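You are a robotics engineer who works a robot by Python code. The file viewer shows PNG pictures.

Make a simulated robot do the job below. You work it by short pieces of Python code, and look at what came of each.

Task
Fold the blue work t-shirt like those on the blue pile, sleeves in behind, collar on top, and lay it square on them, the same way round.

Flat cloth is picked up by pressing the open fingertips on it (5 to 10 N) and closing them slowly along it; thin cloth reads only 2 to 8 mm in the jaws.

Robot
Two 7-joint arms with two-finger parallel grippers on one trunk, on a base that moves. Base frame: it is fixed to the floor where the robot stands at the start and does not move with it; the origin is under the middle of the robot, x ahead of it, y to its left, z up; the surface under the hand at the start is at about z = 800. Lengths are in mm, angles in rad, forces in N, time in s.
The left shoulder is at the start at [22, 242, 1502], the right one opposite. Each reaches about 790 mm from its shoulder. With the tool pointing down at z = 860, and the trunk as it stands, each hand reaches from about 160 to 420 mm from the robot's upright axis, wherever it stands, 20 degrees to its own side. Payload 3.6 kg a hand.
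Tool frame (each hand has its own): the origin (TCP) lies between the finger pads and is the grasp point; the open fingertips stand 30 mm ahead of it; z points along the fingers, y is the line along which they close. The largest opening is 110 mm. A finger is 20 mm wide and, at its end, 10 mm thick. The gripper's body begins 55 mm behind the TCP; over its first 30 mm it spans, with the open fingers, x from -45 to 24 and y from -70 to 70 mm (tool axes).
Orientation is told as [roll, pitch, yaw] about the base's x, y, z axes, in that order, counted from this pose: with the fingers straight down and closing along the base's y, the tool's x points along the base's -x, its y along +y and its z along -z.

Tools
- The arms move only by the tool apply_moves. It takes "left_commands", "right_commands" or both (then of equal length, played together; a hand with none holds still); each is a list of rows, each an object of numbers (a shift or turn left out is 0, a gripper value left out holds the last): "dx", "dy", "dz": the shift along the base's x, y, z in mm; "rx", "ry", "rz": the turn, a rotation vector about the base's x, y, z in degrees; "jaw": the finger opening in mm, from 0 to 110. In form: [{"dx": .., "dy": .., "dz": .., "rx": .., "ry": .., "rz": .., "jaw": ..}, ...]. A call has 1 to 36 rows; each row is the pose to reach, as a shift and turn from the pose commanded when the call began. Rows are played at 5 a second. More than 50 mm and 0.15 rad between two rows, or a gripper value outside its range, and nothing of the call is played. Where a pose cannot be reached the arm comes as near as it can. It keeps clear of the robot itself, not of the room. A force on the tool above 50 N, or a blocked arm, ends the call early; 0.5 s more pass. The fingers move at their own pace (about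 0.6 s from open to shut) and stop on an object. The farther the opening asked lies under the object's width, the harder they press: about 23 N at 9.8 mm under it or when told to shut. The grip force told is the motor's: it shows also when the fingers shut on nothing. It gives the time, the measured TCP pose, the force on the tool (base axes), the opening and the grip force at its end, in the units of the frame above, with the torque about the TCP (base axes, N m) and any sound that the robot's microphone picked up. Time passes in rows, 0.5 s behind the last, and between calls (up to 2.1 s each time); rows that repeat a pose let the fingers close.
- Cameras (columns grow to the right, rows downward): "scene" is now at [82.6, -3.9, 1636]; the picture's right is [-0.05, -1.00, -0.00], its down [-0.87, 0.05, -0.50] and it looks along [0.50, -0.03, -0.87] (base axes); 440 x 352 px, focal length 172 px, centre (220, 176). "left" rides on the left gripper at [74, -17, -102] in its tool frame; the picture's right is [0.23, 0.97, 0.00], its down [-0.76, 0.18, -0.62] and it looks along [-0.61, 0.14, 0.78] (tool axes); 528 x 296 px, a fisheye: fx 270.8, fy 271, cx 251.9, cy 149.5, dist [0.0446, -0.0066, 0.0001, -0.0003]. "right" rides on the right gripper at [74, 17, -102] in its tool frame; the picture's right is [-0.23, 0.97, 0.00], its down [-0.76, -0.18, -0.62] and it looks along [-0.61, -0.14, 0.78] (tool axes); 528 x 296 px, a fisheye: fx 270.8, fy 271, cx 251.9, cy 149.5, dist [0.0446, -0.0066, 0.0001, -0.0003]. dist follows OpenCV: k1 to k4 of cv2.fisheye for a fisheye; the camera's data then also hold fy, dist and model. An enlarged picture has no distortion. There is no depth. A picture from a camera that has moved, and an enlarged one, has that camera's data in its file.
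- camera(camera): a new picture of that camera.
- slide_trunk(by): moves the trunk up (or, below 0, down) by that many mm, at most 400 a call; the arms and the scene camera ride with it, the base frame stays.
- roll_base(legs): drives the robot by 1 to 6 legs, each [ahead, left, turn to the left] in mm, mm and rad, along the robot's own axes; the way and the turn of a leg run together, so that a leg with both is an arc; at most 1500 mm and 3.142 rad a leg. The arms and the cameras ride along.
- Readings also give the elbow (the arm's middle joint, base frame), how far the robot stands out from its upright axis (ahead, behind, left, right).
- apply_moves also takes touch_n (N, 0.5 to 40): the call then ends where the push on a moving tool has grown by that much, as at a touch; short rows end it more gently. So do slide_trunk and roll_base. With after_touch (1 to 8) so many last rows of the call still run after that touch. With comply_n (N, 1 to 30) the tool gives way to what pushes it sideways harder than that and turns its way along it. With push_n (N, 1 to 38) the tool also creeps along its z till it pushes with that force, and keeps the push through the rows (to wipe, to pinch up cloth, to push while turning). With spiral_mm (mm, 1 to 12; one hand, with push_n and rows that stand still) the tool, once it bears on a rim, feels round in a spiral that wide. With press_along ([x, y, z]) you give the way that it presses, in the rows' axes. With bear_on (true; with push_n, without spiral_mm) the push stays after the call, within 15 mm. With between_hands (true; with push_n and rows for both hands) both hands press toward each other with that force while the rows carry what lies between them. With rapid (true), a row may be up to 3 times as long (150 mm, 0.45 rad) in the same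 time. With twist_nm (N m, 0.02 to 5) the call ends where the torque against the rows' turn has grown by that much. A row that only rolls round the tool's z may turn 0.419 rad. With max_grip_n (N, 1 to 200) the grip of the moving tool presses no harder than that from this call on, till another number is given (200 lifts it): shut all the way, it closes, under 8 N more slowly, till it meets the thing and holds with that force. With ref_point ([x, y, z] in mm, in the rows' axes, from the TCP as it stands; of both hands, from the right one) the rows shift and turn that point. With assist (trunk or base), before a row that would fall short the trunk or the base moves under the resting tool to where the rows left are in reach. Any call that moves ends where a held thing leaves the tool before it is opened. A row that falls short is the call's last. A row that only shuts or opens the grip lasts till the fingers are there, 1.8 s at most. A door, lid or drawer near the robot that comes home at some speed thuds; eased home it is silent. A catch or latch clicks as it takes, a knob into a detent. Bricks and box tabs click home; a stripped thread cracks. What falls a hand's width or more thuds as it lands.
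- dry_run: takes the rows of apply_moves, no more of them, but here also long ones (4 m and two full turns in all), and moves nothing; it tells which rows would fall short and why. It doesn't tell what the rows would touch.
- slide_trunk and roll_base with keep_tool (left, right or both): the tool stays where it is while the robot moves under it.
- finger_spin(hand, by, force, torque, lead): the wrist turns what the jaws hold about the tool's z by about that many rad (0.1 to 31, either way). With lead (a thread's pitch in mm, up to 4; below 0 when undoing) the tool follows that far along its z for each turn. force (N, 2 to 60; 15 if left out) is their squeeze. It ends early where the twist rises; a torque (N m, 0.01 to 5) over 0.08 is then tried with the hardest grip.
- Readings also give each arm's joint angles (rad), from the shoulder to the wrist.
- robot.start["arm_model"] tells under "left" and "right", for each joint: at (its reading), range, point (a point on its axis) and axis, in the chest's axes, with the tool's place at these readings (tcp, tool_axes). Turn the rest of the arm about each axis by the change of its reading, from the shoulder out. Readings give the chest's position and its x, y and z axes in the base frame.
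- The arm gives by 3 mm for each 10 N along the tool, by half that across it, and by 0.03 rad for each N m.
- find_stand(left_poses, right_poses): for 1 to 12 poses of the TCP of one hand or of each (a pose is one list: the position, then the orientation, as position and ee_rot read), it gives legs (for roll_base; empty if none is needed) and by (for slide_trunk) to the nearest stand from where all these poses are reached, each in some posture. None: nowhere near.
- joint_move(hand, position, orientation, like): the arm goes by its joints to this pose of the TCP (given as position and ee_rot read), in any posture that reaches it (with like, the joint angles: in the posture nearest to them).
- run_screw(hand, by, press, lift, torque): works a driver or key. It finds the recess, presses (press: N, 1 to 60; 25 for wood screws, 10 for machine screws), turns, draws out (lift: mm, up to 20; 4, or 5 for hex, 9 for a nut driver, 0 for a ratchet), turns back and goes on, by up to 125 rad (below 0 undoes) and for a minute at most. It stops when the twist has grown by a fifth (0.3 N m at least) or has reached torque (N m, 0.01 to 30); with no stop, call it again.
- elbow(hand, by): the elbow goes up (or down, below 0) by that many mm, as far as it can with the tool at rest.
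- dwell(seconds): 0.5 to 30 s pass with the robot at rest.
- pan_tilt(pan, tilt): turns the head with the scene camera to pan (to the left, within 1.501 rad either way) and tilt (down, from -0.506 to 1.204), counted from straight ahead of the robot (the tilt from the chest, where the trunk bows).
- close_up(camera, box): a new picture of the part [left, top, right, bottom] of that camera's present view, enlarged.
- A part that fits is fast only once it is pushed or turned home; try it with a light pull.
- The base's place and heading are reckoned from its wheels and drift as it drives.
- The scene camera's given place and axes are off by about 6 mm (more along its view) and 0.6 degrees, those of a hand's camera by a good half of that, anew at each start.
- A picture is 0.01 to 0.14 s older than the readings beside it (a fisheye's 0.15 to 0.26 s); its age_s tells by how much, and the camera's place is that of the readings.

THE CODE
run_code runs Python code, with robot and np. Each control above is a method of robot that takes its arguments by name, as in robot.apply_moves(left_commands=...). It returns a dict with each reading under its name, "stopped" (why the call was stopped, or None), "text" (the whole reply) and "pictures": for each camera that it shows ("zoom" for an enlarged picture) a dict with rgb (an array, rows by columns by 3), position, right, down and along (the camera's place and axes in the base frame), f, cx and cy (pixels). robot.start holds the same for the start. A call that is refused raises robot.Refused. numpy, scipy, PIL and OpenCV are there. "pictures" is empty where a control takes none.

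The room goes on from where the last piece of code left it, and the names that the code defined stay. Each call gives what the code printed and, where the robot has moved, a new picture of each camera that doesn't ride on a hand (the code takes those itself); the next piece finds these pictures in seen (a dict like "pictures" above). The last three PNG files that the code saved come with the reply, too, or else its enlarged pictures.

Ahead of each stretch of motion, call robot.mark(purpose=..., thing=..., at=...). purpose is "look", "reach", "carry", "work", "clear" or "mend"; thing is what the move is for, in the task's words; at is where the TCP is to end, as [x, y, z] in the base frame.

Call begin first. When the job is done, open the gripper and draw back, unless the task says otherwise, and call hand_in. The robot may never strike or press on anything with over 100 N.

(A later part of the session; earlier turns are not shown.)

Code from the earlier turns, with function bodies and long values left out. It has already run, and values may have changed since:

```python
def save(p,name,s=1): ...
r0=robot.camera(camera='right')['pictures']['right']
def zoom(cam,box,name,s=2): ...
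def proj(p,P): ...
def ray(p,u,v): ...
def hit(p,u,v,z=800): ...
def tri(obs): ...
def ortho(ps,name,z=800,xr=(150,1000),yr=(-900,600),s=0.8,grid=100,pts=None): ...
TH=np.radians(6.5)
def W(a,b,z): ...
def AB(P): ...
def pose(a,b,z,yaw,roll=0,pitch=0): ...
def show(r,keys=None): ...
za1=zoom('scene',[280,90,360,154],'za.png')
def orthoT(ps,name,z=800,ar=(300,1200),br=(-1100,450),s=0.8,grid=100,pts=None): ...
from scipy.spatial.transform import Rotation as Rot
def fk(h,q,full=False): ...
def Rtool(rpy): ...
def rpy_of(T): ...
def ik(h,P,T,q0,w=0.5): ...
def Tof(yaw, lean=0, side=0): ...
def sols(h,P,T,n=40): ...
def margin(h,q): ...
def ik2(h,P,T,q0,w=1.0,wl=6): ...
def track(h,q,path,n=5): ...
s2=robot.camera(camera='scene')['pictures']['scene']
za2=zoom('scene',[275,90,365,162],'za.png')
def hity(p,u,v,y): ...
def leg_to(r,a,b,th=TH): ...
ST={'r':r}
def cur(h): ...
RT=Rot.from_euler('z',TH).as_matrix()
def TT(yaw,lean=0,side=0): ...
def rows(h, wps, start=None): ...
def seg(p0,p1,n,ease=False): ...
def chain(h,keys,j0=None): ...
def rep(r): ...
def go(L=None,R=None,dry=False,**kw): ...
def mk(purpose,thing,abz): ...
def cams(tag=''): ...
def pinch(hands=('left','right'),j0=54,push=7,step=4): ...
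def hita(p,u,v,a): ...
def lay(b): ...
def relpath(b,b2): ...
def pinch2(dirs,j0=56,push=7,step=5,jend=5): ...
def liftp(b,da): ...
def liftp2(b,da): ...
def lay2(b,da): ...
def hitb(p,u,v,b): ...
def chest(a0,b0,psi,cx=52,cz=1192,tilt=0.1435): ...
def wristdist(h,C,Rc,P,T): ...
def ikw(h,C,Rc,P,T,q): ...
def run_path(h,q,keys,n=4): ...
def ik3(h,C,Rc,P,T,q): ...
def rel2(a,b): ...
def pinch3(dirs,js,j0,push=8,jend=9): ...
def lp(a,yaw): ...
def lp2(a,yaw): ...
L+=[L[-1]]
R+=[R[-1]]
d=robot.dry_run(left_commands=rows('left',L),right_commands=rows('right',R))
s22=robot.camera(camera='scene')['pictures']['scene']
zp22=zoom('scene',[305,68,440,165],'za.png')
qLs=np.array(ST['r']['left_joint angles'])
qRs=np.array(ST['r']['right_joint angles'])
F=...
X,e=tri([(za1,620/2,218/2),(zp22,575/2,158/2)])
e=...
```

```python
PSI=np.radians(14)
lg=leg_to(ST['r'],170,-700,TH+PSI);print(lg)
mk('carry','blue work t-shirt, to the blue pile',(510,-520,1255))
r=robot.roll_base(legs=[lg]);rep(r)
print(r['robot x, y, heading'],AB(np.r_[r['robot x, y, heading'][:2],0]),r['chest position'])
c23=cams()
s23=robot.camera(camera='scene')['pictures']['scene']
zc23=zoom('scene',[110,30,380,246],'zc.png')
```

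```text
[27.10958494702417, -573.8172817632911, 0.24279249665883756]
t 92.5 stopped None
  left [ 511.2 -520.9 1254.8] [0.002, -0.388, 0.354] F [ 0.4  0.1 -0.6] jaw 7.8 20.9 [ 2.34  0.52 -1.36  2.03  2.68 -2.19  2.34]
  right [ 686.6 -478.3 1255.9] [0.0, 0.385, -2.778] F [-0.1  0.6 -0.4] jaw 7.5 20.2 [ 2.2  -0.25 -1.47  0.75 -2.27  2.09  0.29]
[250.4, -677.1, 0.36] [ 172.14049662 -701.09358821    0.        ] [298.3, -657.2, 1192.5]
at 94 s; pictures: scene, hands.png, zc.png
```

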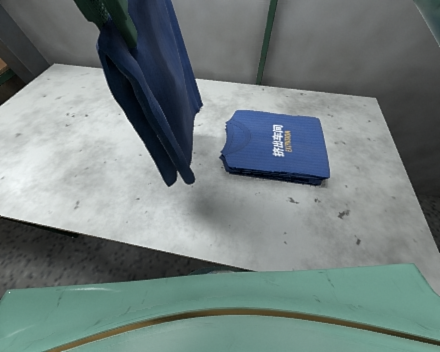

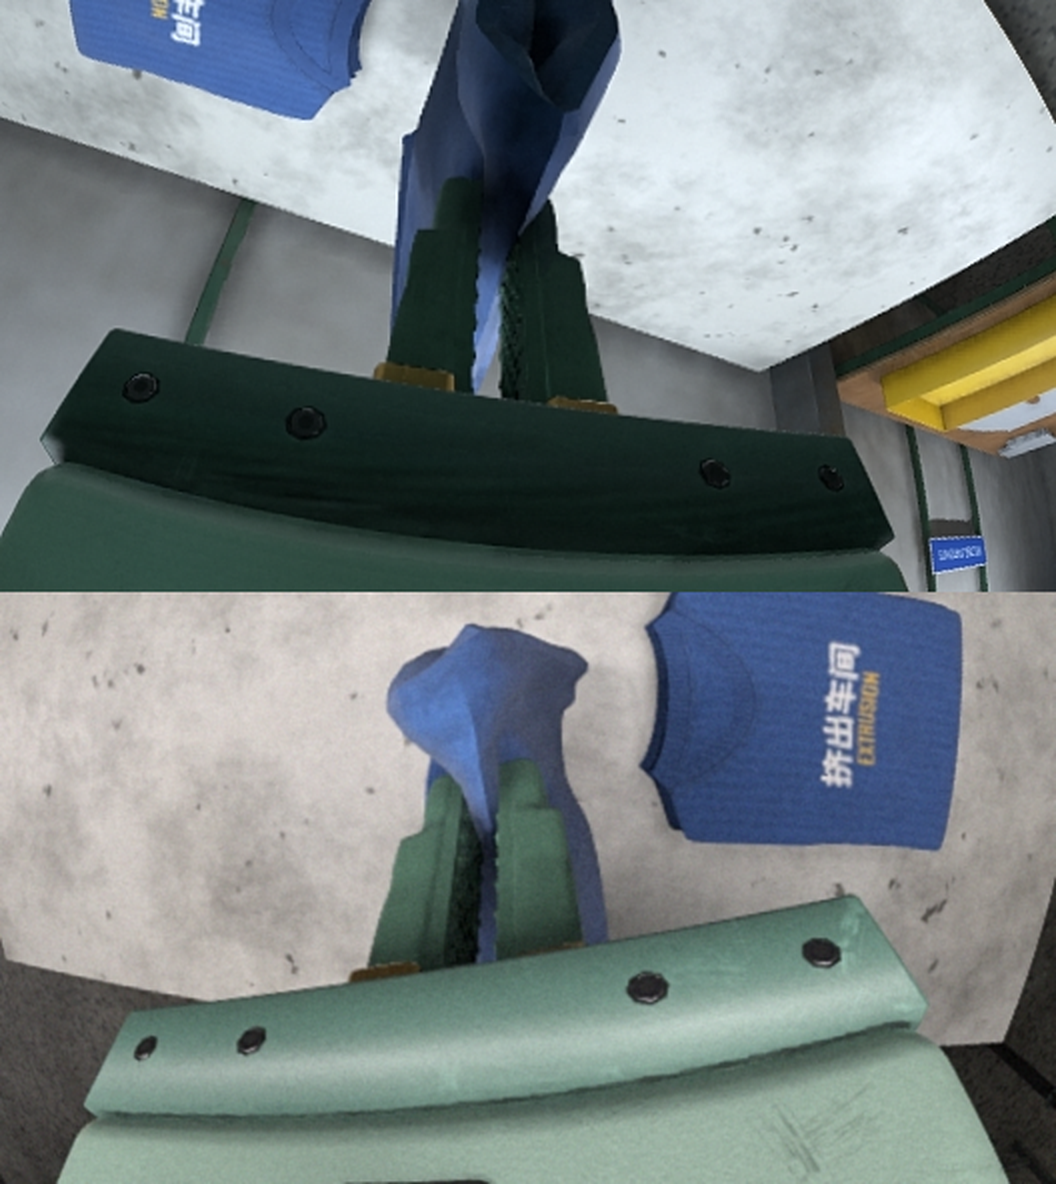

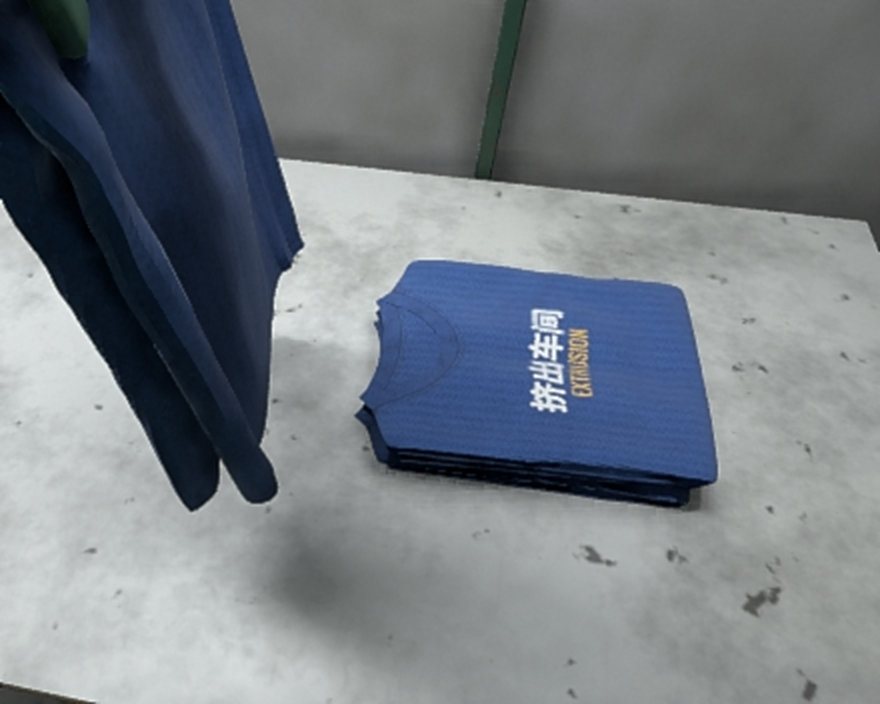

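```python
zp23=zoom('scene',[210,95,340,199],'za.png')
zr23=zoom('right',[310,0,490,150],'zb.png',1.6)
orthoT([c23['right']],'o2.png',z=848,ar=(550,1000),br=(-1050,-500),s=2,grid=50)
orthoT([s23,zp23],'o1.png',z=848,ar=(550,1000),br=(-1050,-500),s=2,grid=50)
R23=c23['right']
for n,(u,v),(u2,v2) in (('nearfold',(940,850),(716,483)),('E',(872,765),(587,397)),('jian',(831,643),(532,311)),('farfold',(958,613),(680,288)),('nearsh',(687,840),(388,448)),('b_nearneck',(639,768),(355,416))):
    X,e=tri([(R23,u/2,(v-592)/2),(zc23,u2/2,v2/2)]);print(n,AB(X).round(),np.round(e,1))
for n,(u,v),(u2,v2) in (('spot',(935,908),(762,600)),):
    X,e=tri([(R23,u/2,(v-592)/2),(zc23,u2/2,v2/2)]);print(n,AB(X).round(),np.round(e,1))
```

```text
nearfold [ 638. -950.  851.] [4.6 4.6]
E [ 719. -831.  853.] [2.4 2.4]
jian [ 837. -769.  851.] [2.3 2.3]
farfold [ 907. -940.  851.] [4.5 4.5]
nearsh [ 621. -635.  845.] [3.1 3.1]
b_nearneck [ 687. -587.  798.] [3.5 3.5]
spot [  551. -1014.   793.] [4.4 4.4]
at 94 s; pictures: zb.png, o2.png, o1.png
```

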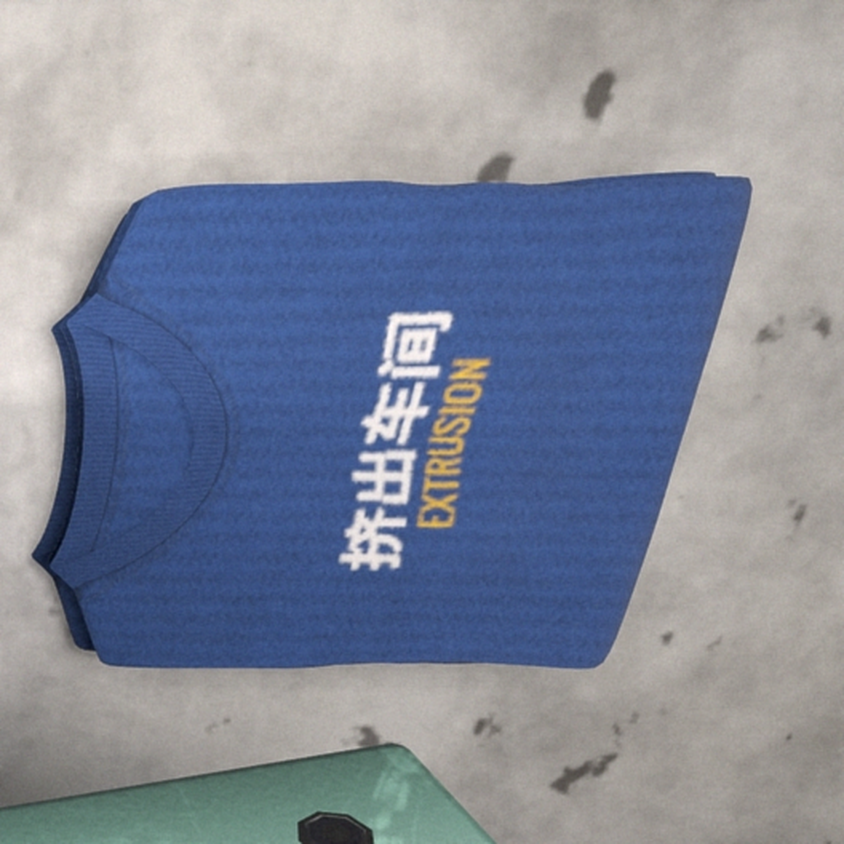

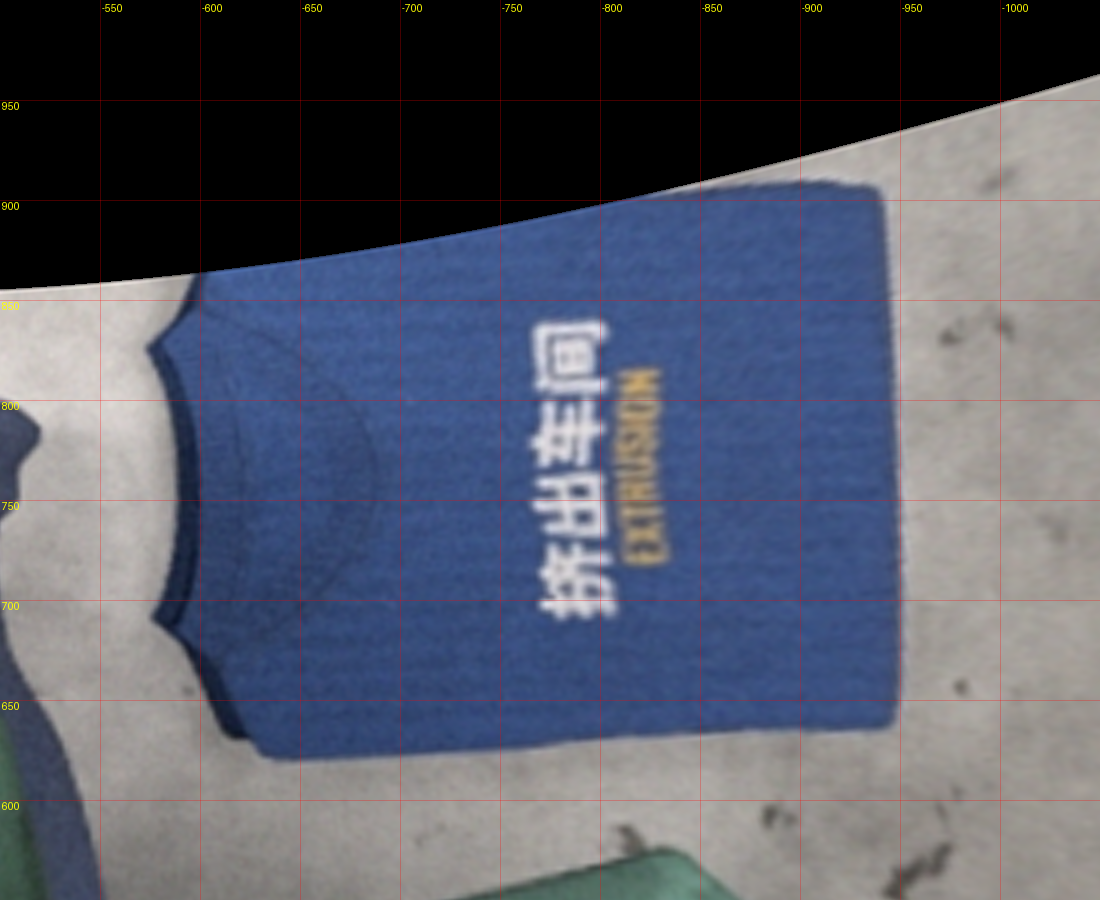

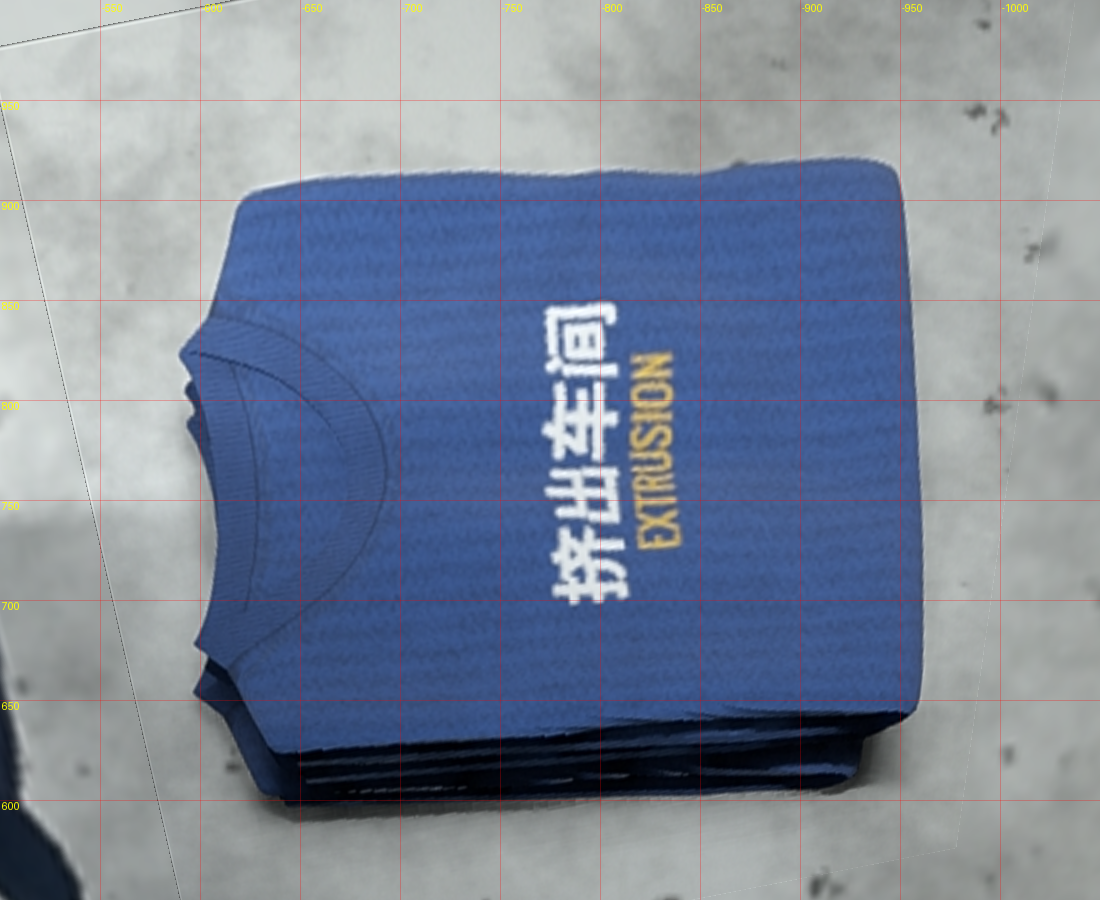

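```python
PY=2.0
def two(b,z,lam,sg,half=90.5,yaw=PY,da=0):
    ac=762+(-620-b)*np.tan(np.radians(PY))-(4+22*(np.sin(np.radians(lam))-np.sin(np.radians(10))))+da
    c,s=np.cos(np.radians(yaw)),np.sin(np.radians(yaw))
    Rz=Rot.from_euler('z',yaw,degrees=True).as_matrix()
    return ((ac-half*c,b-half*s,z),Rz@TT(0,lam,sg)),((ac+half*c,b+half*s,z),Rz@TT(-180,lam,sg))
def both(keys,j=0):
    kl=[];kr=[]
    for k in keys:
        l,r_=two(*k[0]);kl.append((l[0],l[1],j)+tuple(k[1:]));kr.append((r_[0],r_[1],j)+tuple(k[1:]))
    return chain('left',kl,j),chain('right',kr,j)
K0=[((-552,1245,27,20),10,True)]
K1=[((-566,1222,27,20),2),((-602,1177,26,17),3),((-664,1145,24,10),4),((-785,1035,22,-5),9)]
L,R=both(K0+K1)
print(robot.dry_run(left_commands=rows('left',L),right_commands=rows('right',R))['text'])
for psi,b0 in ((14,-920),(10,-910),(10,-930)):
    row=[]
    for k in ((-785,1035,22,-5),(-785,1035,24,10),(-880,940,22,15),(-940,899,22,20),(-958,905,22,20),(-975,950,22,15)):
        C,Rc=chest(172,b0,psi);o=[]
        for h,q,pp in zip(('left','right'),(qLs,qRs),two(*k)):
            qq,e,m=ik3(h,C,Rc,pp[0],RT.T@pp[1],q);o.append(float(round(m,2) if e<0.5 else -round(e)))
        row.append(o)
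    print(psi,b0,row)
```

```text
every row is in reach
14 -920 [[0.73, -1.0], [0.62, 0.44], [0.26, 0.5], [-5.0, 0.5], [-16.0, 0.52], [-16.0, 0.51]]
10 -910 [[0.69, -9.0], [0.68, 0.32], [0.33, 0.5], [0.06, 0.52], [-5.0, 0.54], [-4.0, 0.52]]
10 -930 [[0.67, -18.0], [0.7, 0.21], [0.39, 0.5], [0.13, 0.5], [0.07, 0.52], [0.07, 0.5]]
at 94 s; pictures: scene
```

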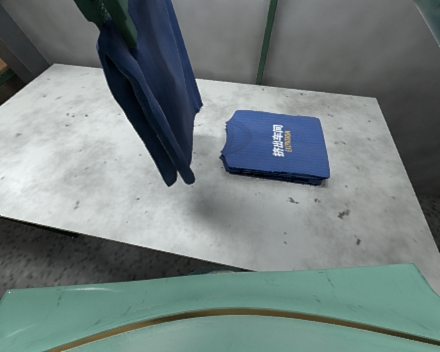

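```python
L,R=both(K0);L+=[L[-1]];R+=[R[-1]]
mk('carry','blue work t-shirt, onto the blue pile',L[-1][0])
r=go(L,R)
c24=cams()
s24=robot.camera(camera='scene')['pictures']['scene']
zc24=zoom('scene',[150,20,350,200],'zc.png')
```

```text
t 96.9 stopped None
  left [ 660.2 -555.9 1243.7] [0.389, -0.44, -0.028] F [ 0.7 -0.2 -0.9] jaw 7.5 20.8 [ 2.18  0.14 -1.45  1.51  2.34 -2.39  1.89]
  right [ 840.6 -549.5 1243.9] [-0.386, 0.447, 3.121] F [-0.5  0.5 -0.6] jaw 7.5 19.3 [ 2.02 -0.03 -1.3   0.63 -2.29  1.7   0.45]
  > left joints allow a turn about the tool's z of: [3.491, -1.92]
  > right joints allow a turn about the tool's z of: [2.618, -3.491]
at 98 s; pictures: scene, hands.png, zc.png
```

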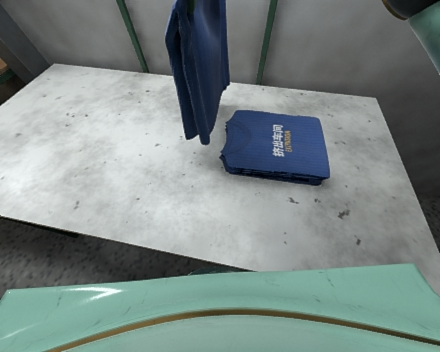

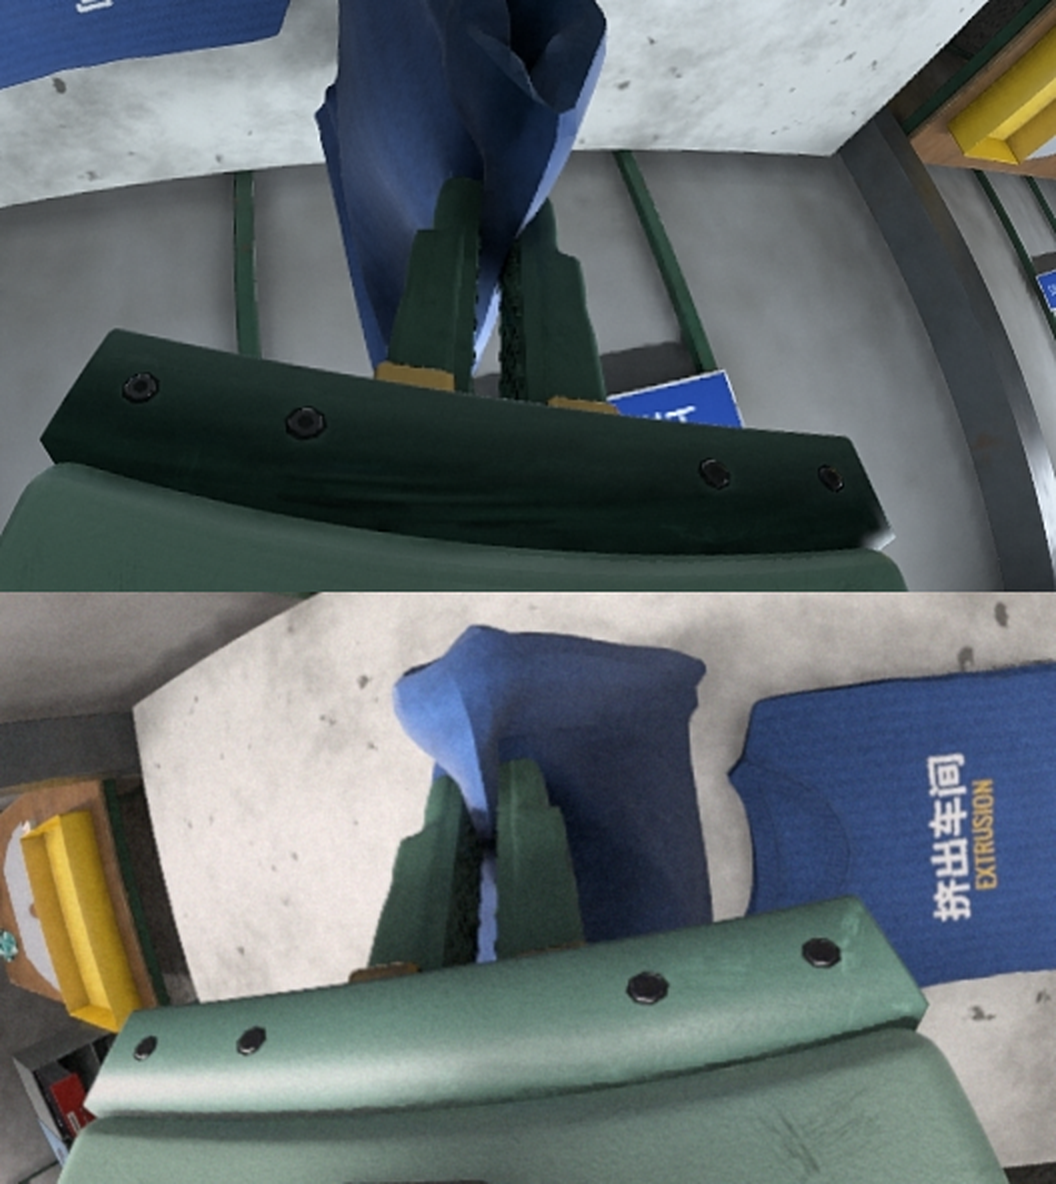

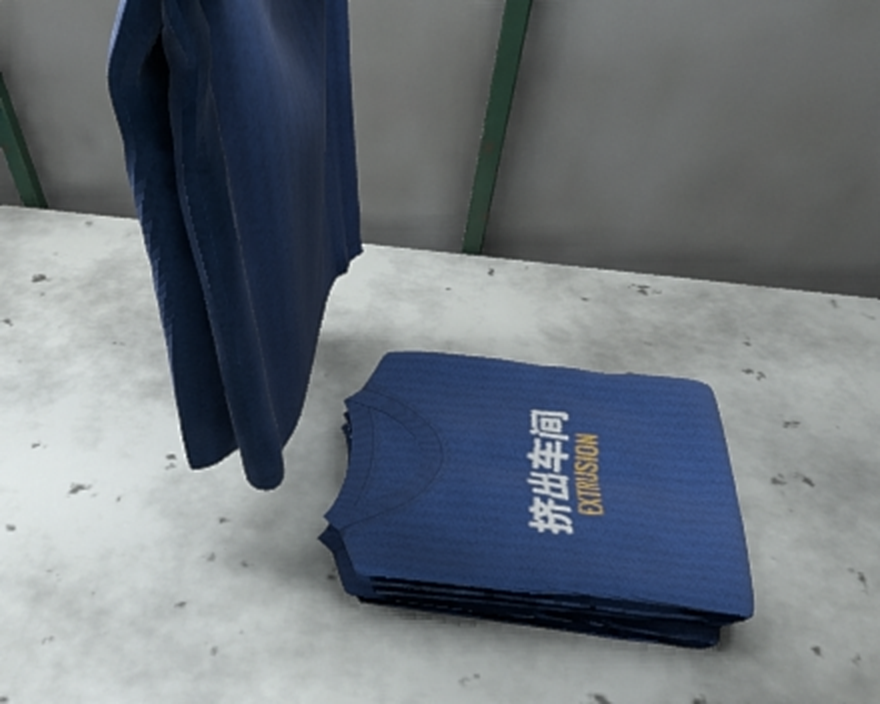

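```python
X,e=tri([(c24['right'],704/2,(667-592)/2),(zc24,362/2,252/2)]);print('far hem',AB(X).round(),e)
X,e=tri([(c24['left'],317/2,120/2),(zc24,362/2,252/2)]);print('far hem L',AB(X).round(),e)
for n,(u,v) in dict(nearhem=(265,489),nearsh=(192,468),mid=(310,390)).items():
    print(n,[AB(hit(zc24,u/2,v/2,z)).round() for z in (890,905,920)])
orthoT([c24['right']],'o2.png',z=850,ar=(550,1000),br=(-1050,-450),s=1.8,grid=50)
zoom('left',[110,0,330,110],'za.png',1.6)
```

```text
far hem [ 922. -584.  940.] [2.678607896859901, 2.678607896859915]
far hem L [ 942. -588.  931.] [4.905760260899946, 4.905760260899756]
nearhem [array([ 664., -551.,  890.]), array([ 652., -555.,  905.]), array([ 640., -559.,  920.])]
nearsh [array([ 675., -485.,  890.]), array([ 662., -491.,  905.]), array([ 650., -497.,  920.])]
mid [array([ 786., -564.,  890.]), array([ 769., -567.,  905.]), array([ 753., -571.,  920.])]
at 98 s; pictures: o2.png, za.png
```

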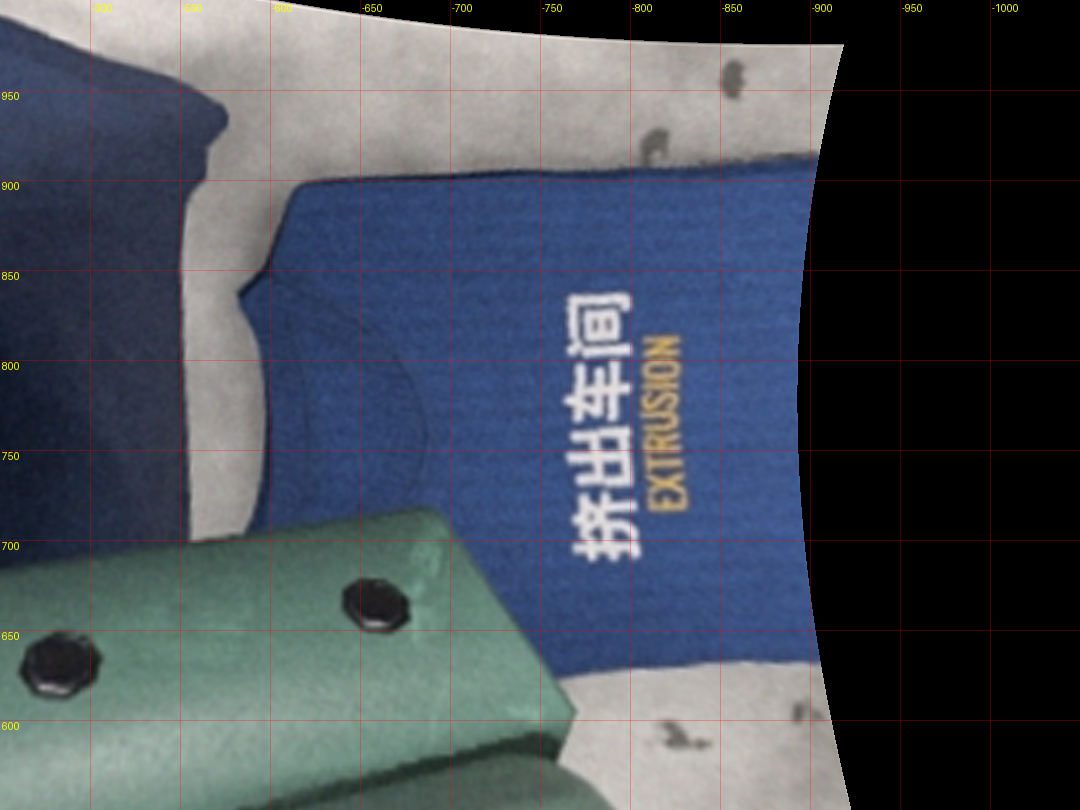

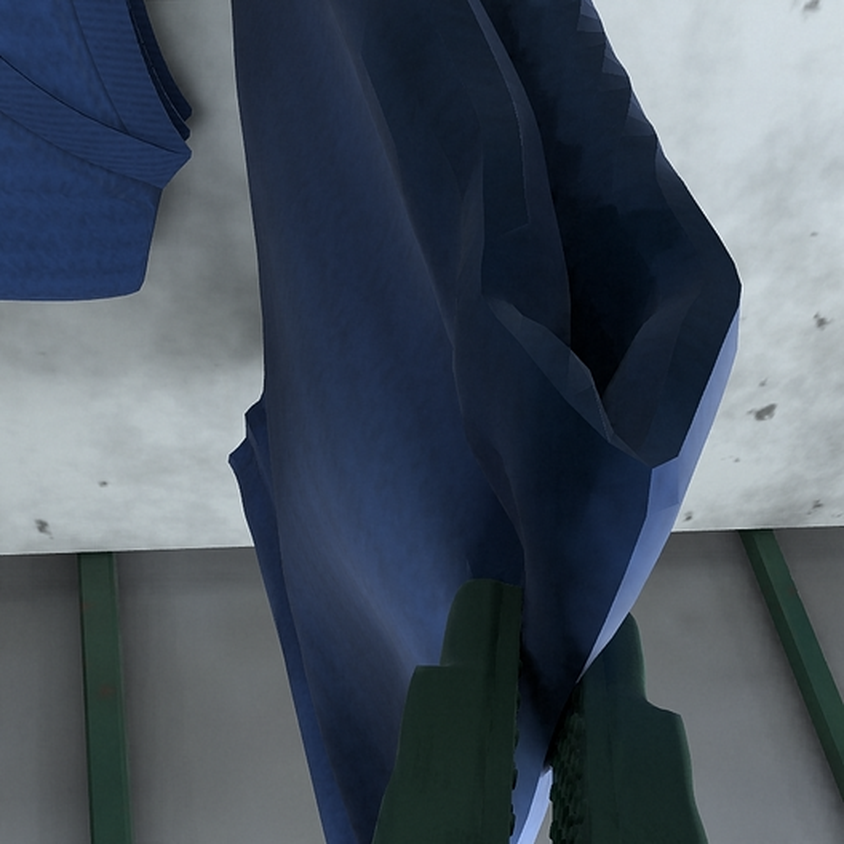

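```python
K1=[((-576,1214,25,18,90.5,PY,-12),3),((-612,1176,24,14,90.5,PY,-18),3),((-672,1143,22,8,90.5,PY,-16),4),((-795,1030,19,-3,90.5,PY,-8),10)]
L,R=both(K1)
d=robot.dry_run(left_commands=rows('left',L),right_commands=rows('right',R));print(d['text'])
for psi,b0 in ((10,-910),(10,-930),(8,-920)):
    row=[]
    for k in ((-795,1030,19,-3,90.5,PY,-8),(-795,1030,21,10,90.5,PY,-8),(-880,945,16,15),(-940,899,12,20),(-958,905,12,20),(-975,950,12,15)):
        C,Rc=chest(172,b0,psi);o=[]
        for h,q,pp in zip(('left','right'),(qLs,qRs),two(*k)):
            qq,e,m=ik3(h,C,Rc,pp[0],RT.T@pp[1],q);o.append(float(round(m,2) if e<0.5 else -round(e)))
        row.append(o)
    print(psi,b0,row)
```

```text
every row is in reach
10 -910 [[0.72, -4.0], [0.65, 0.36], [0.3, 0.57], [-7.0, 0.69], [-18.0, 0.7], [-16.0, 0.67]]
10 -930 [[0.7, -13.0], [0.71, 0.26], [0.36, 0.55], [0.06, 0.68], [-5.0, 0.69], [-3.0, 0.65]]
8 -920 [[0.67, -15.0], [0.71, 0.21], [0.38, 0.5], [0.08, 0.64], [-2.0, 0.69], [0.02, 0.66]]
at 98 s; pictures: scene
```

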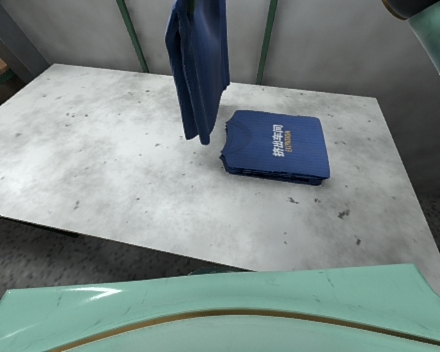

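```python
L,R=both(K1)
mk('carry','blue work t-shirt, lay on the blue pile',L[-1][0])
r=go(L,R)
c25=cams()
s25=robot.camera(camera='scene')['pictures']['scene']
zc25=zoom('scene',[190,60,350,200],'zc.png')
```

```text
t 102.2 stopped None
  left [ 661.3 -798.3 1030.3] [-0.056, -0.33, 0.171] F [ 0.1  0.1 -0.2] jaw 7.5 20.6 [ 1.68 -0.41 -1.46  1.11  1.77 -1.85  1.9 ]
  right [ 842.8 -791.3 1030.6] [0.053, 0.328, -2.981] F [-0.   0.6 -0.4] jaw 7.5 19.5 [ 1.74  0.64 -1.55  1.39 -2.4   1.76  0.42]
  > left joints allow a turn about the tool's z of: [4.887, -1.222]
  > right joints allow a turn about the tool's z of: [2.793, -3.491]
at 106 s; pictures: scene, hands.png, zc.png
```

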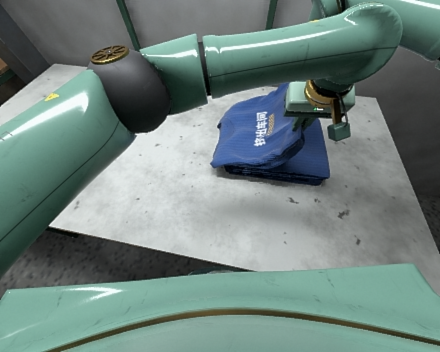

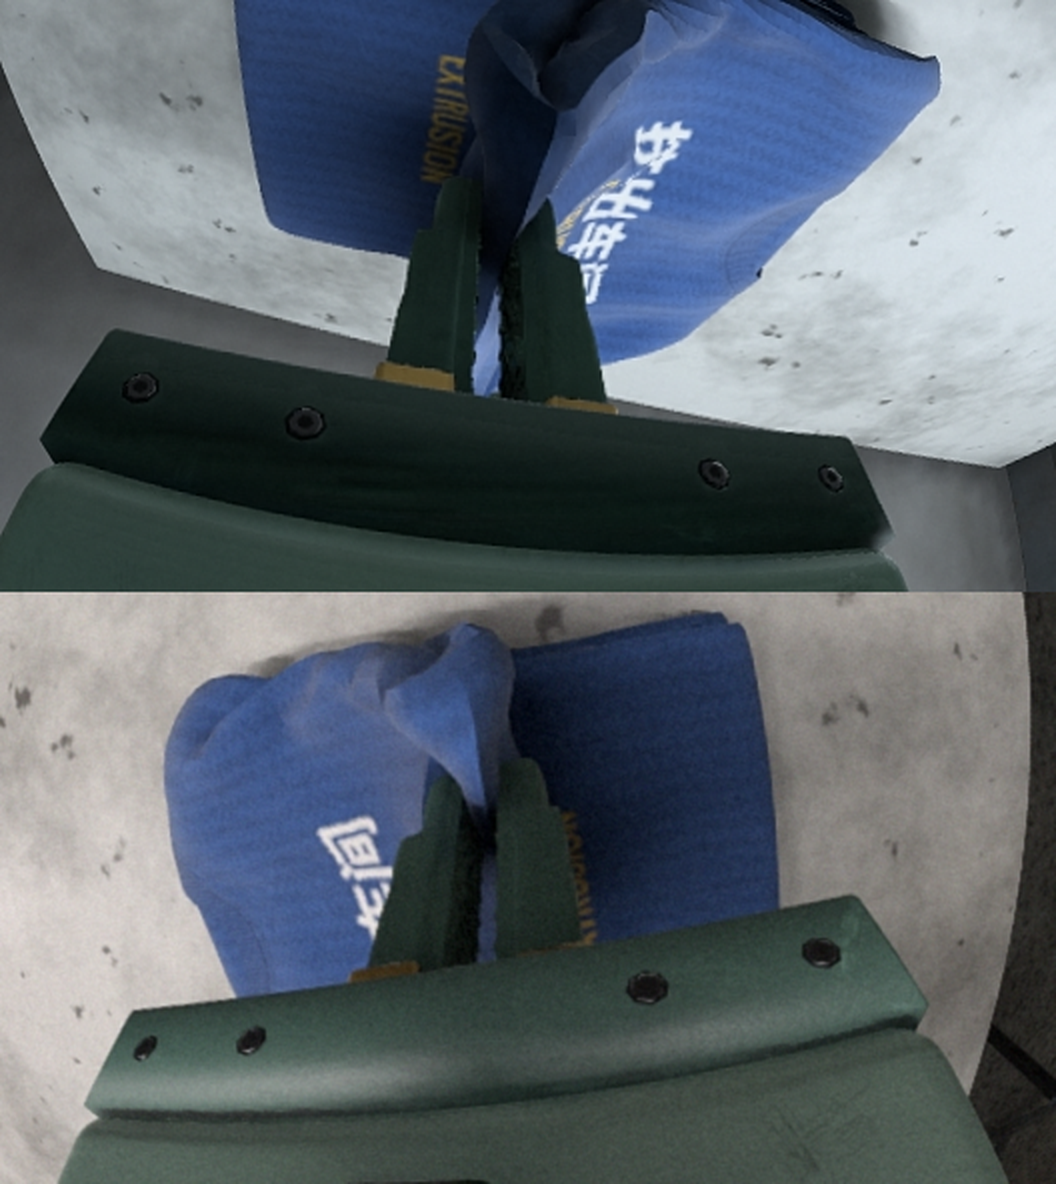

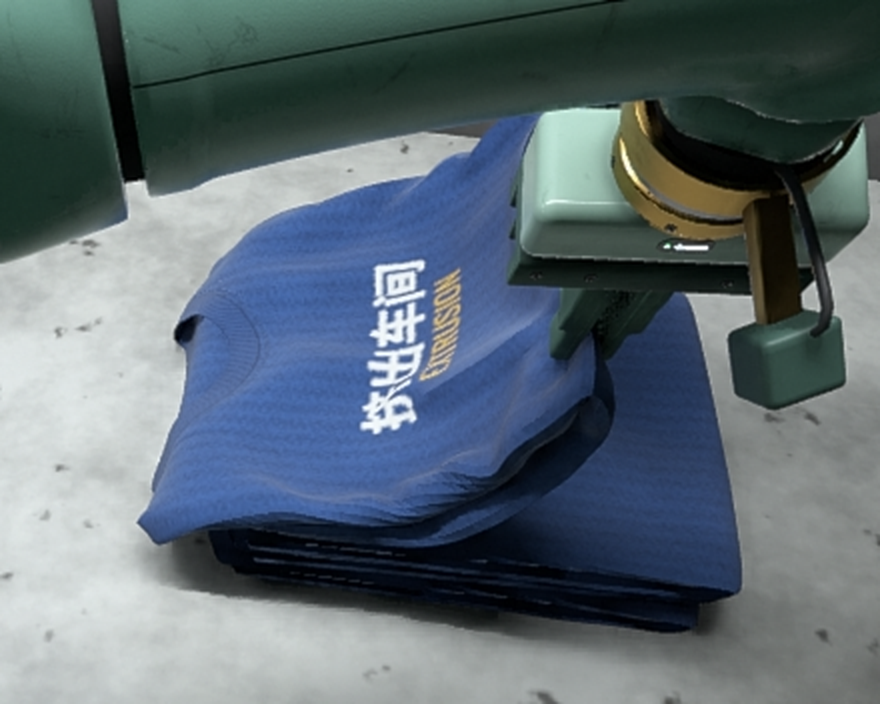

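```python
zc25b=zoom('scene',[200,110,275,180],'zc.png')
zl25=zoom('left',[330,0,490,170],'za.png',1.8)
orthoT([s25,zc25],'o1.png',z=872,ar=(550,1000),br=(-1050,-450),s=1.8,grid=50)
```

```text
at 110 s; pictures: zc.png, za.png, o1.png
```

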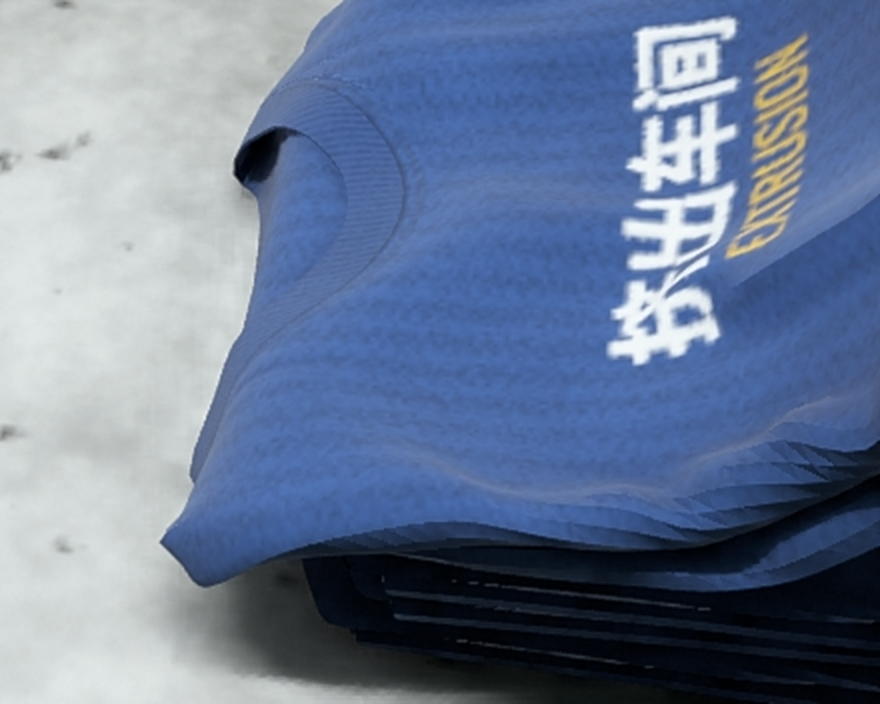

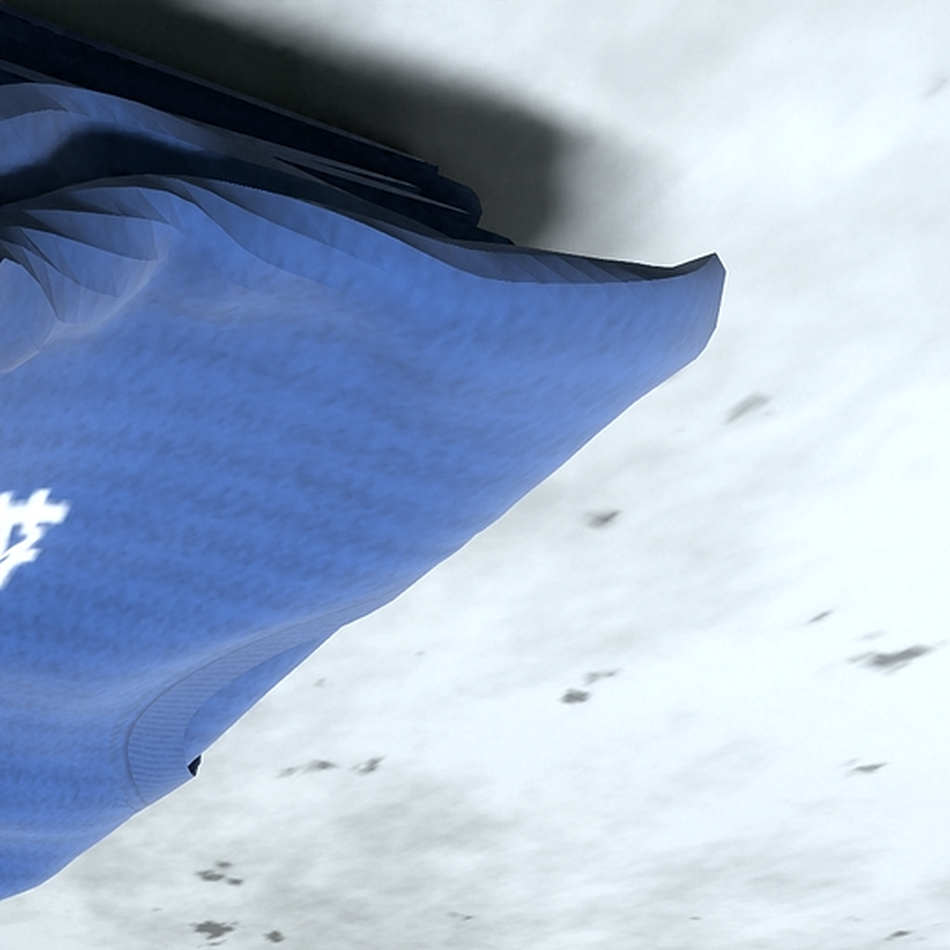

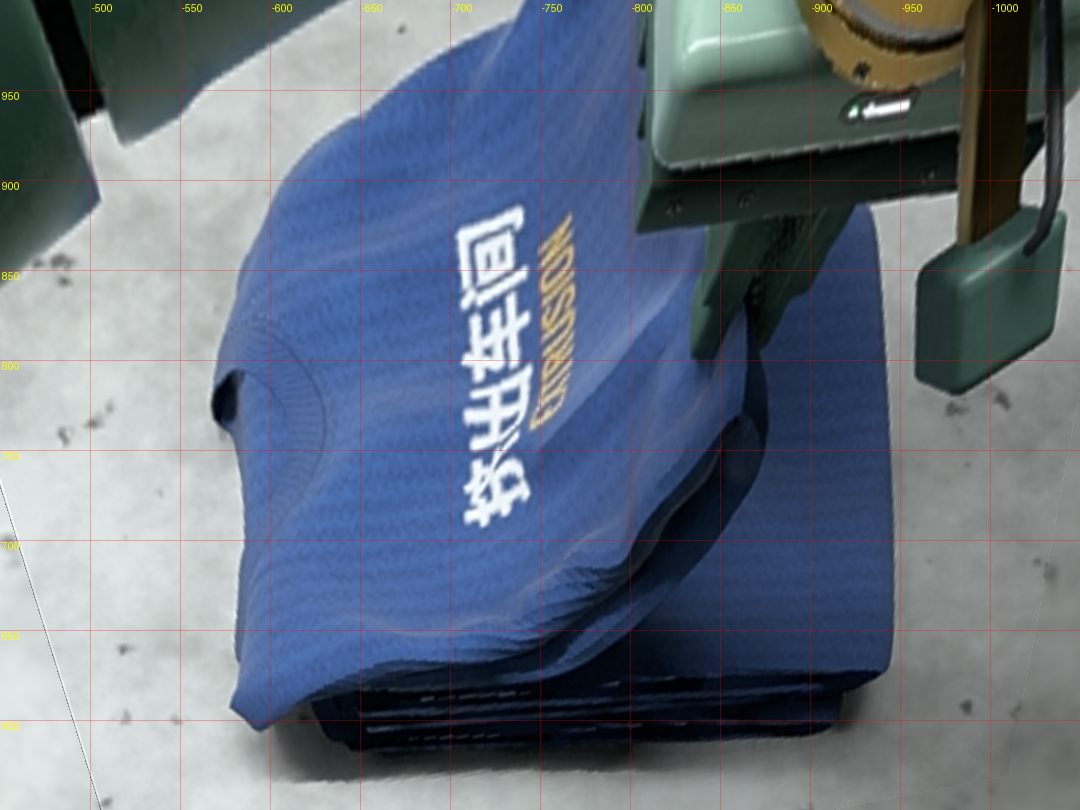

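```python
print('leg foot',AB(hit(s2,330+90/8,160+470/8,0)).round(),AB(hit(r0,478/6,403/6,0)).round())
lg=leg_to(ST['r'],173,-893,TH+np.radians(10));print(lg)
mk('carry','blue work t-shirt, lay on the blue pile',cur('left')[0])
r=robot.roll_base(legs=[lg],keep_tool='both');rep(r)
print(AB(np.r_[r['robot x, y, heading'][:2],0]),np.degrees(r['robot x, y, heading'][2]-TH))
c26=cams()
s26=robot.camera(camera='scene')['pictures']['scene']
```

```text
leg foot [  351. -1237.     0.] [  368. -1208.     0.]
[-39.274714765052096, -187.8888760061925, -0.0720206734209356]
t 115.3 stopped None
  left [ 662.  -798.  1030.5] [-0.056, -0.326, 0.169] F [ 0.5 -0.3 -0.3] jaw 7.5 20.8 [ 1.65  0.3  -1.42  1.77  1.84 -1.92  1.93]
  right [ 843.4 -791.6 1030.2] [0.054, 0.327, -2.979] F [ 0.1  0.5 -0.2] jaw 7.5 19.2 [ 1.75 -0.2  -1.55  0.46 -2.35  1.7   0.29]
[ 175.07880507 -890.84596986    0.        ] 10.001184499767708
at 118 s; pictures: scene, hands.png
```

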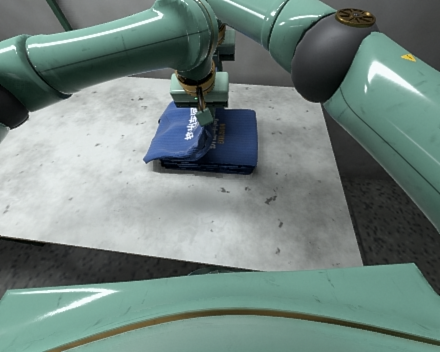

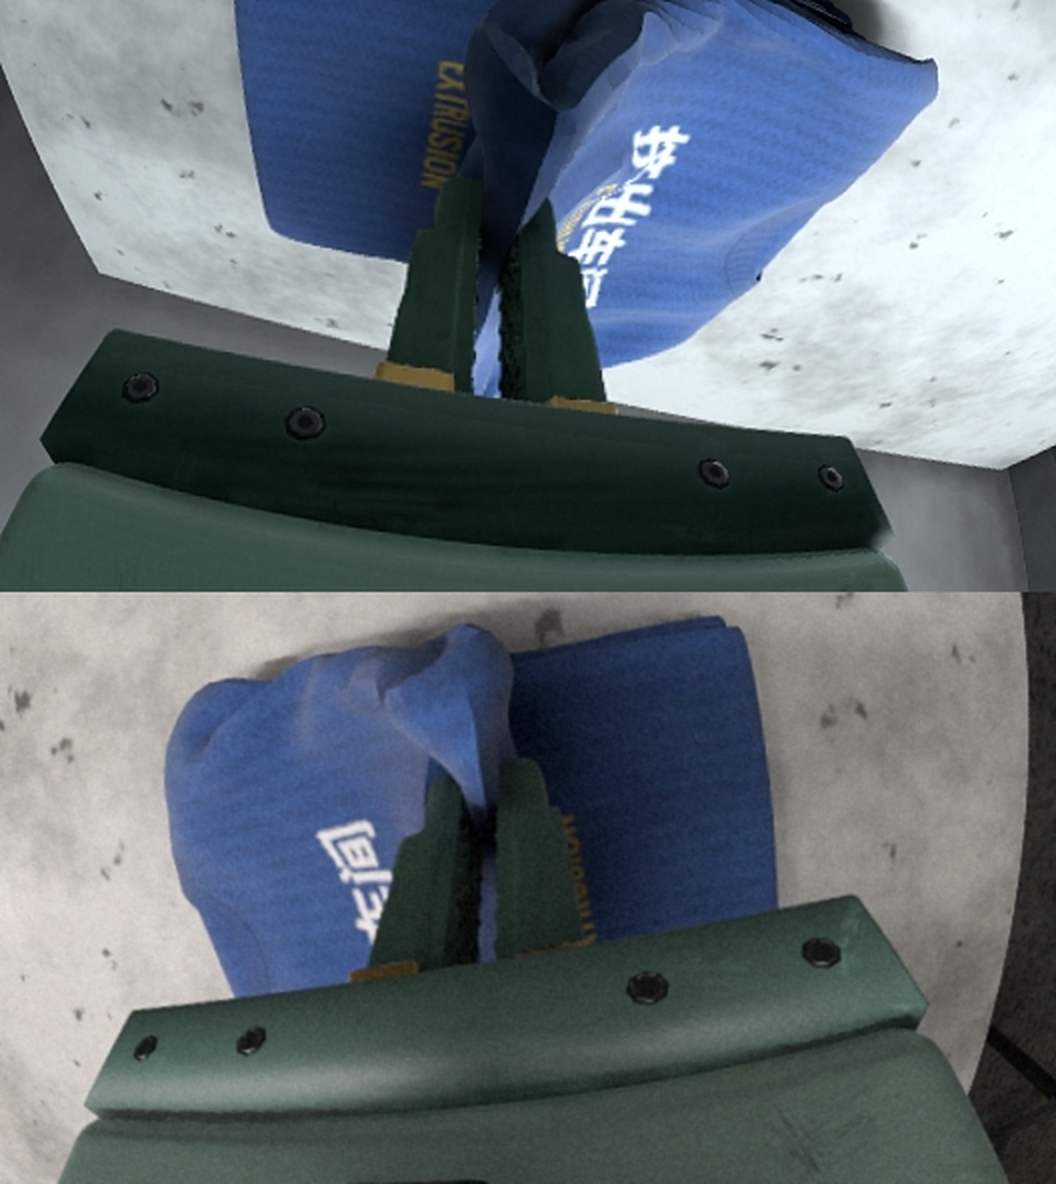

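```python
a_=orthoT([c26['right']],'o2.png',z=852,ar=(600,1000),br=(-1050,-500),s=1.8,grid=50)
a_=orthoT([c26['left']],'o1.png',z=852,ar=(600,1000),br=(-1050,-500),s=1.8,grid=50)
for sg in (8,12,16):
    K2=[((-870,965,16,sg/2,90.5,PY,-3),6),((-915,918,13,sg),4),((-934,903,12,sg),3),((-950,905,12,sg),2)]
    L,R=both(K2)
    print(sg,robot.dry_run(left_commands=rows('left',L),right_commands=rows('right',R))['text'])
```

```text
8 every row is in reach
12 left hand would fall short: row 15 (row 15: joint 2 at its end (1 is at the shoulder); short by 3.0 mm and 0.0 rad; the last pose is in reach with the trunk moved by -300.0 mm; with assist the robot looks for a place from which the rows are in reach)
16 left hand would fall short: row 14, 15 (row 14: joint 2 at its end (1 is at the shoulder); short by 8.0 mm and 0.0 rad; the last pose is in reach with the trunk moved by -300.0 mm; with assist the robot looks for a place from which the rows are in reach)
at 123 s; pictures: scene, o2.png, o1.png
```

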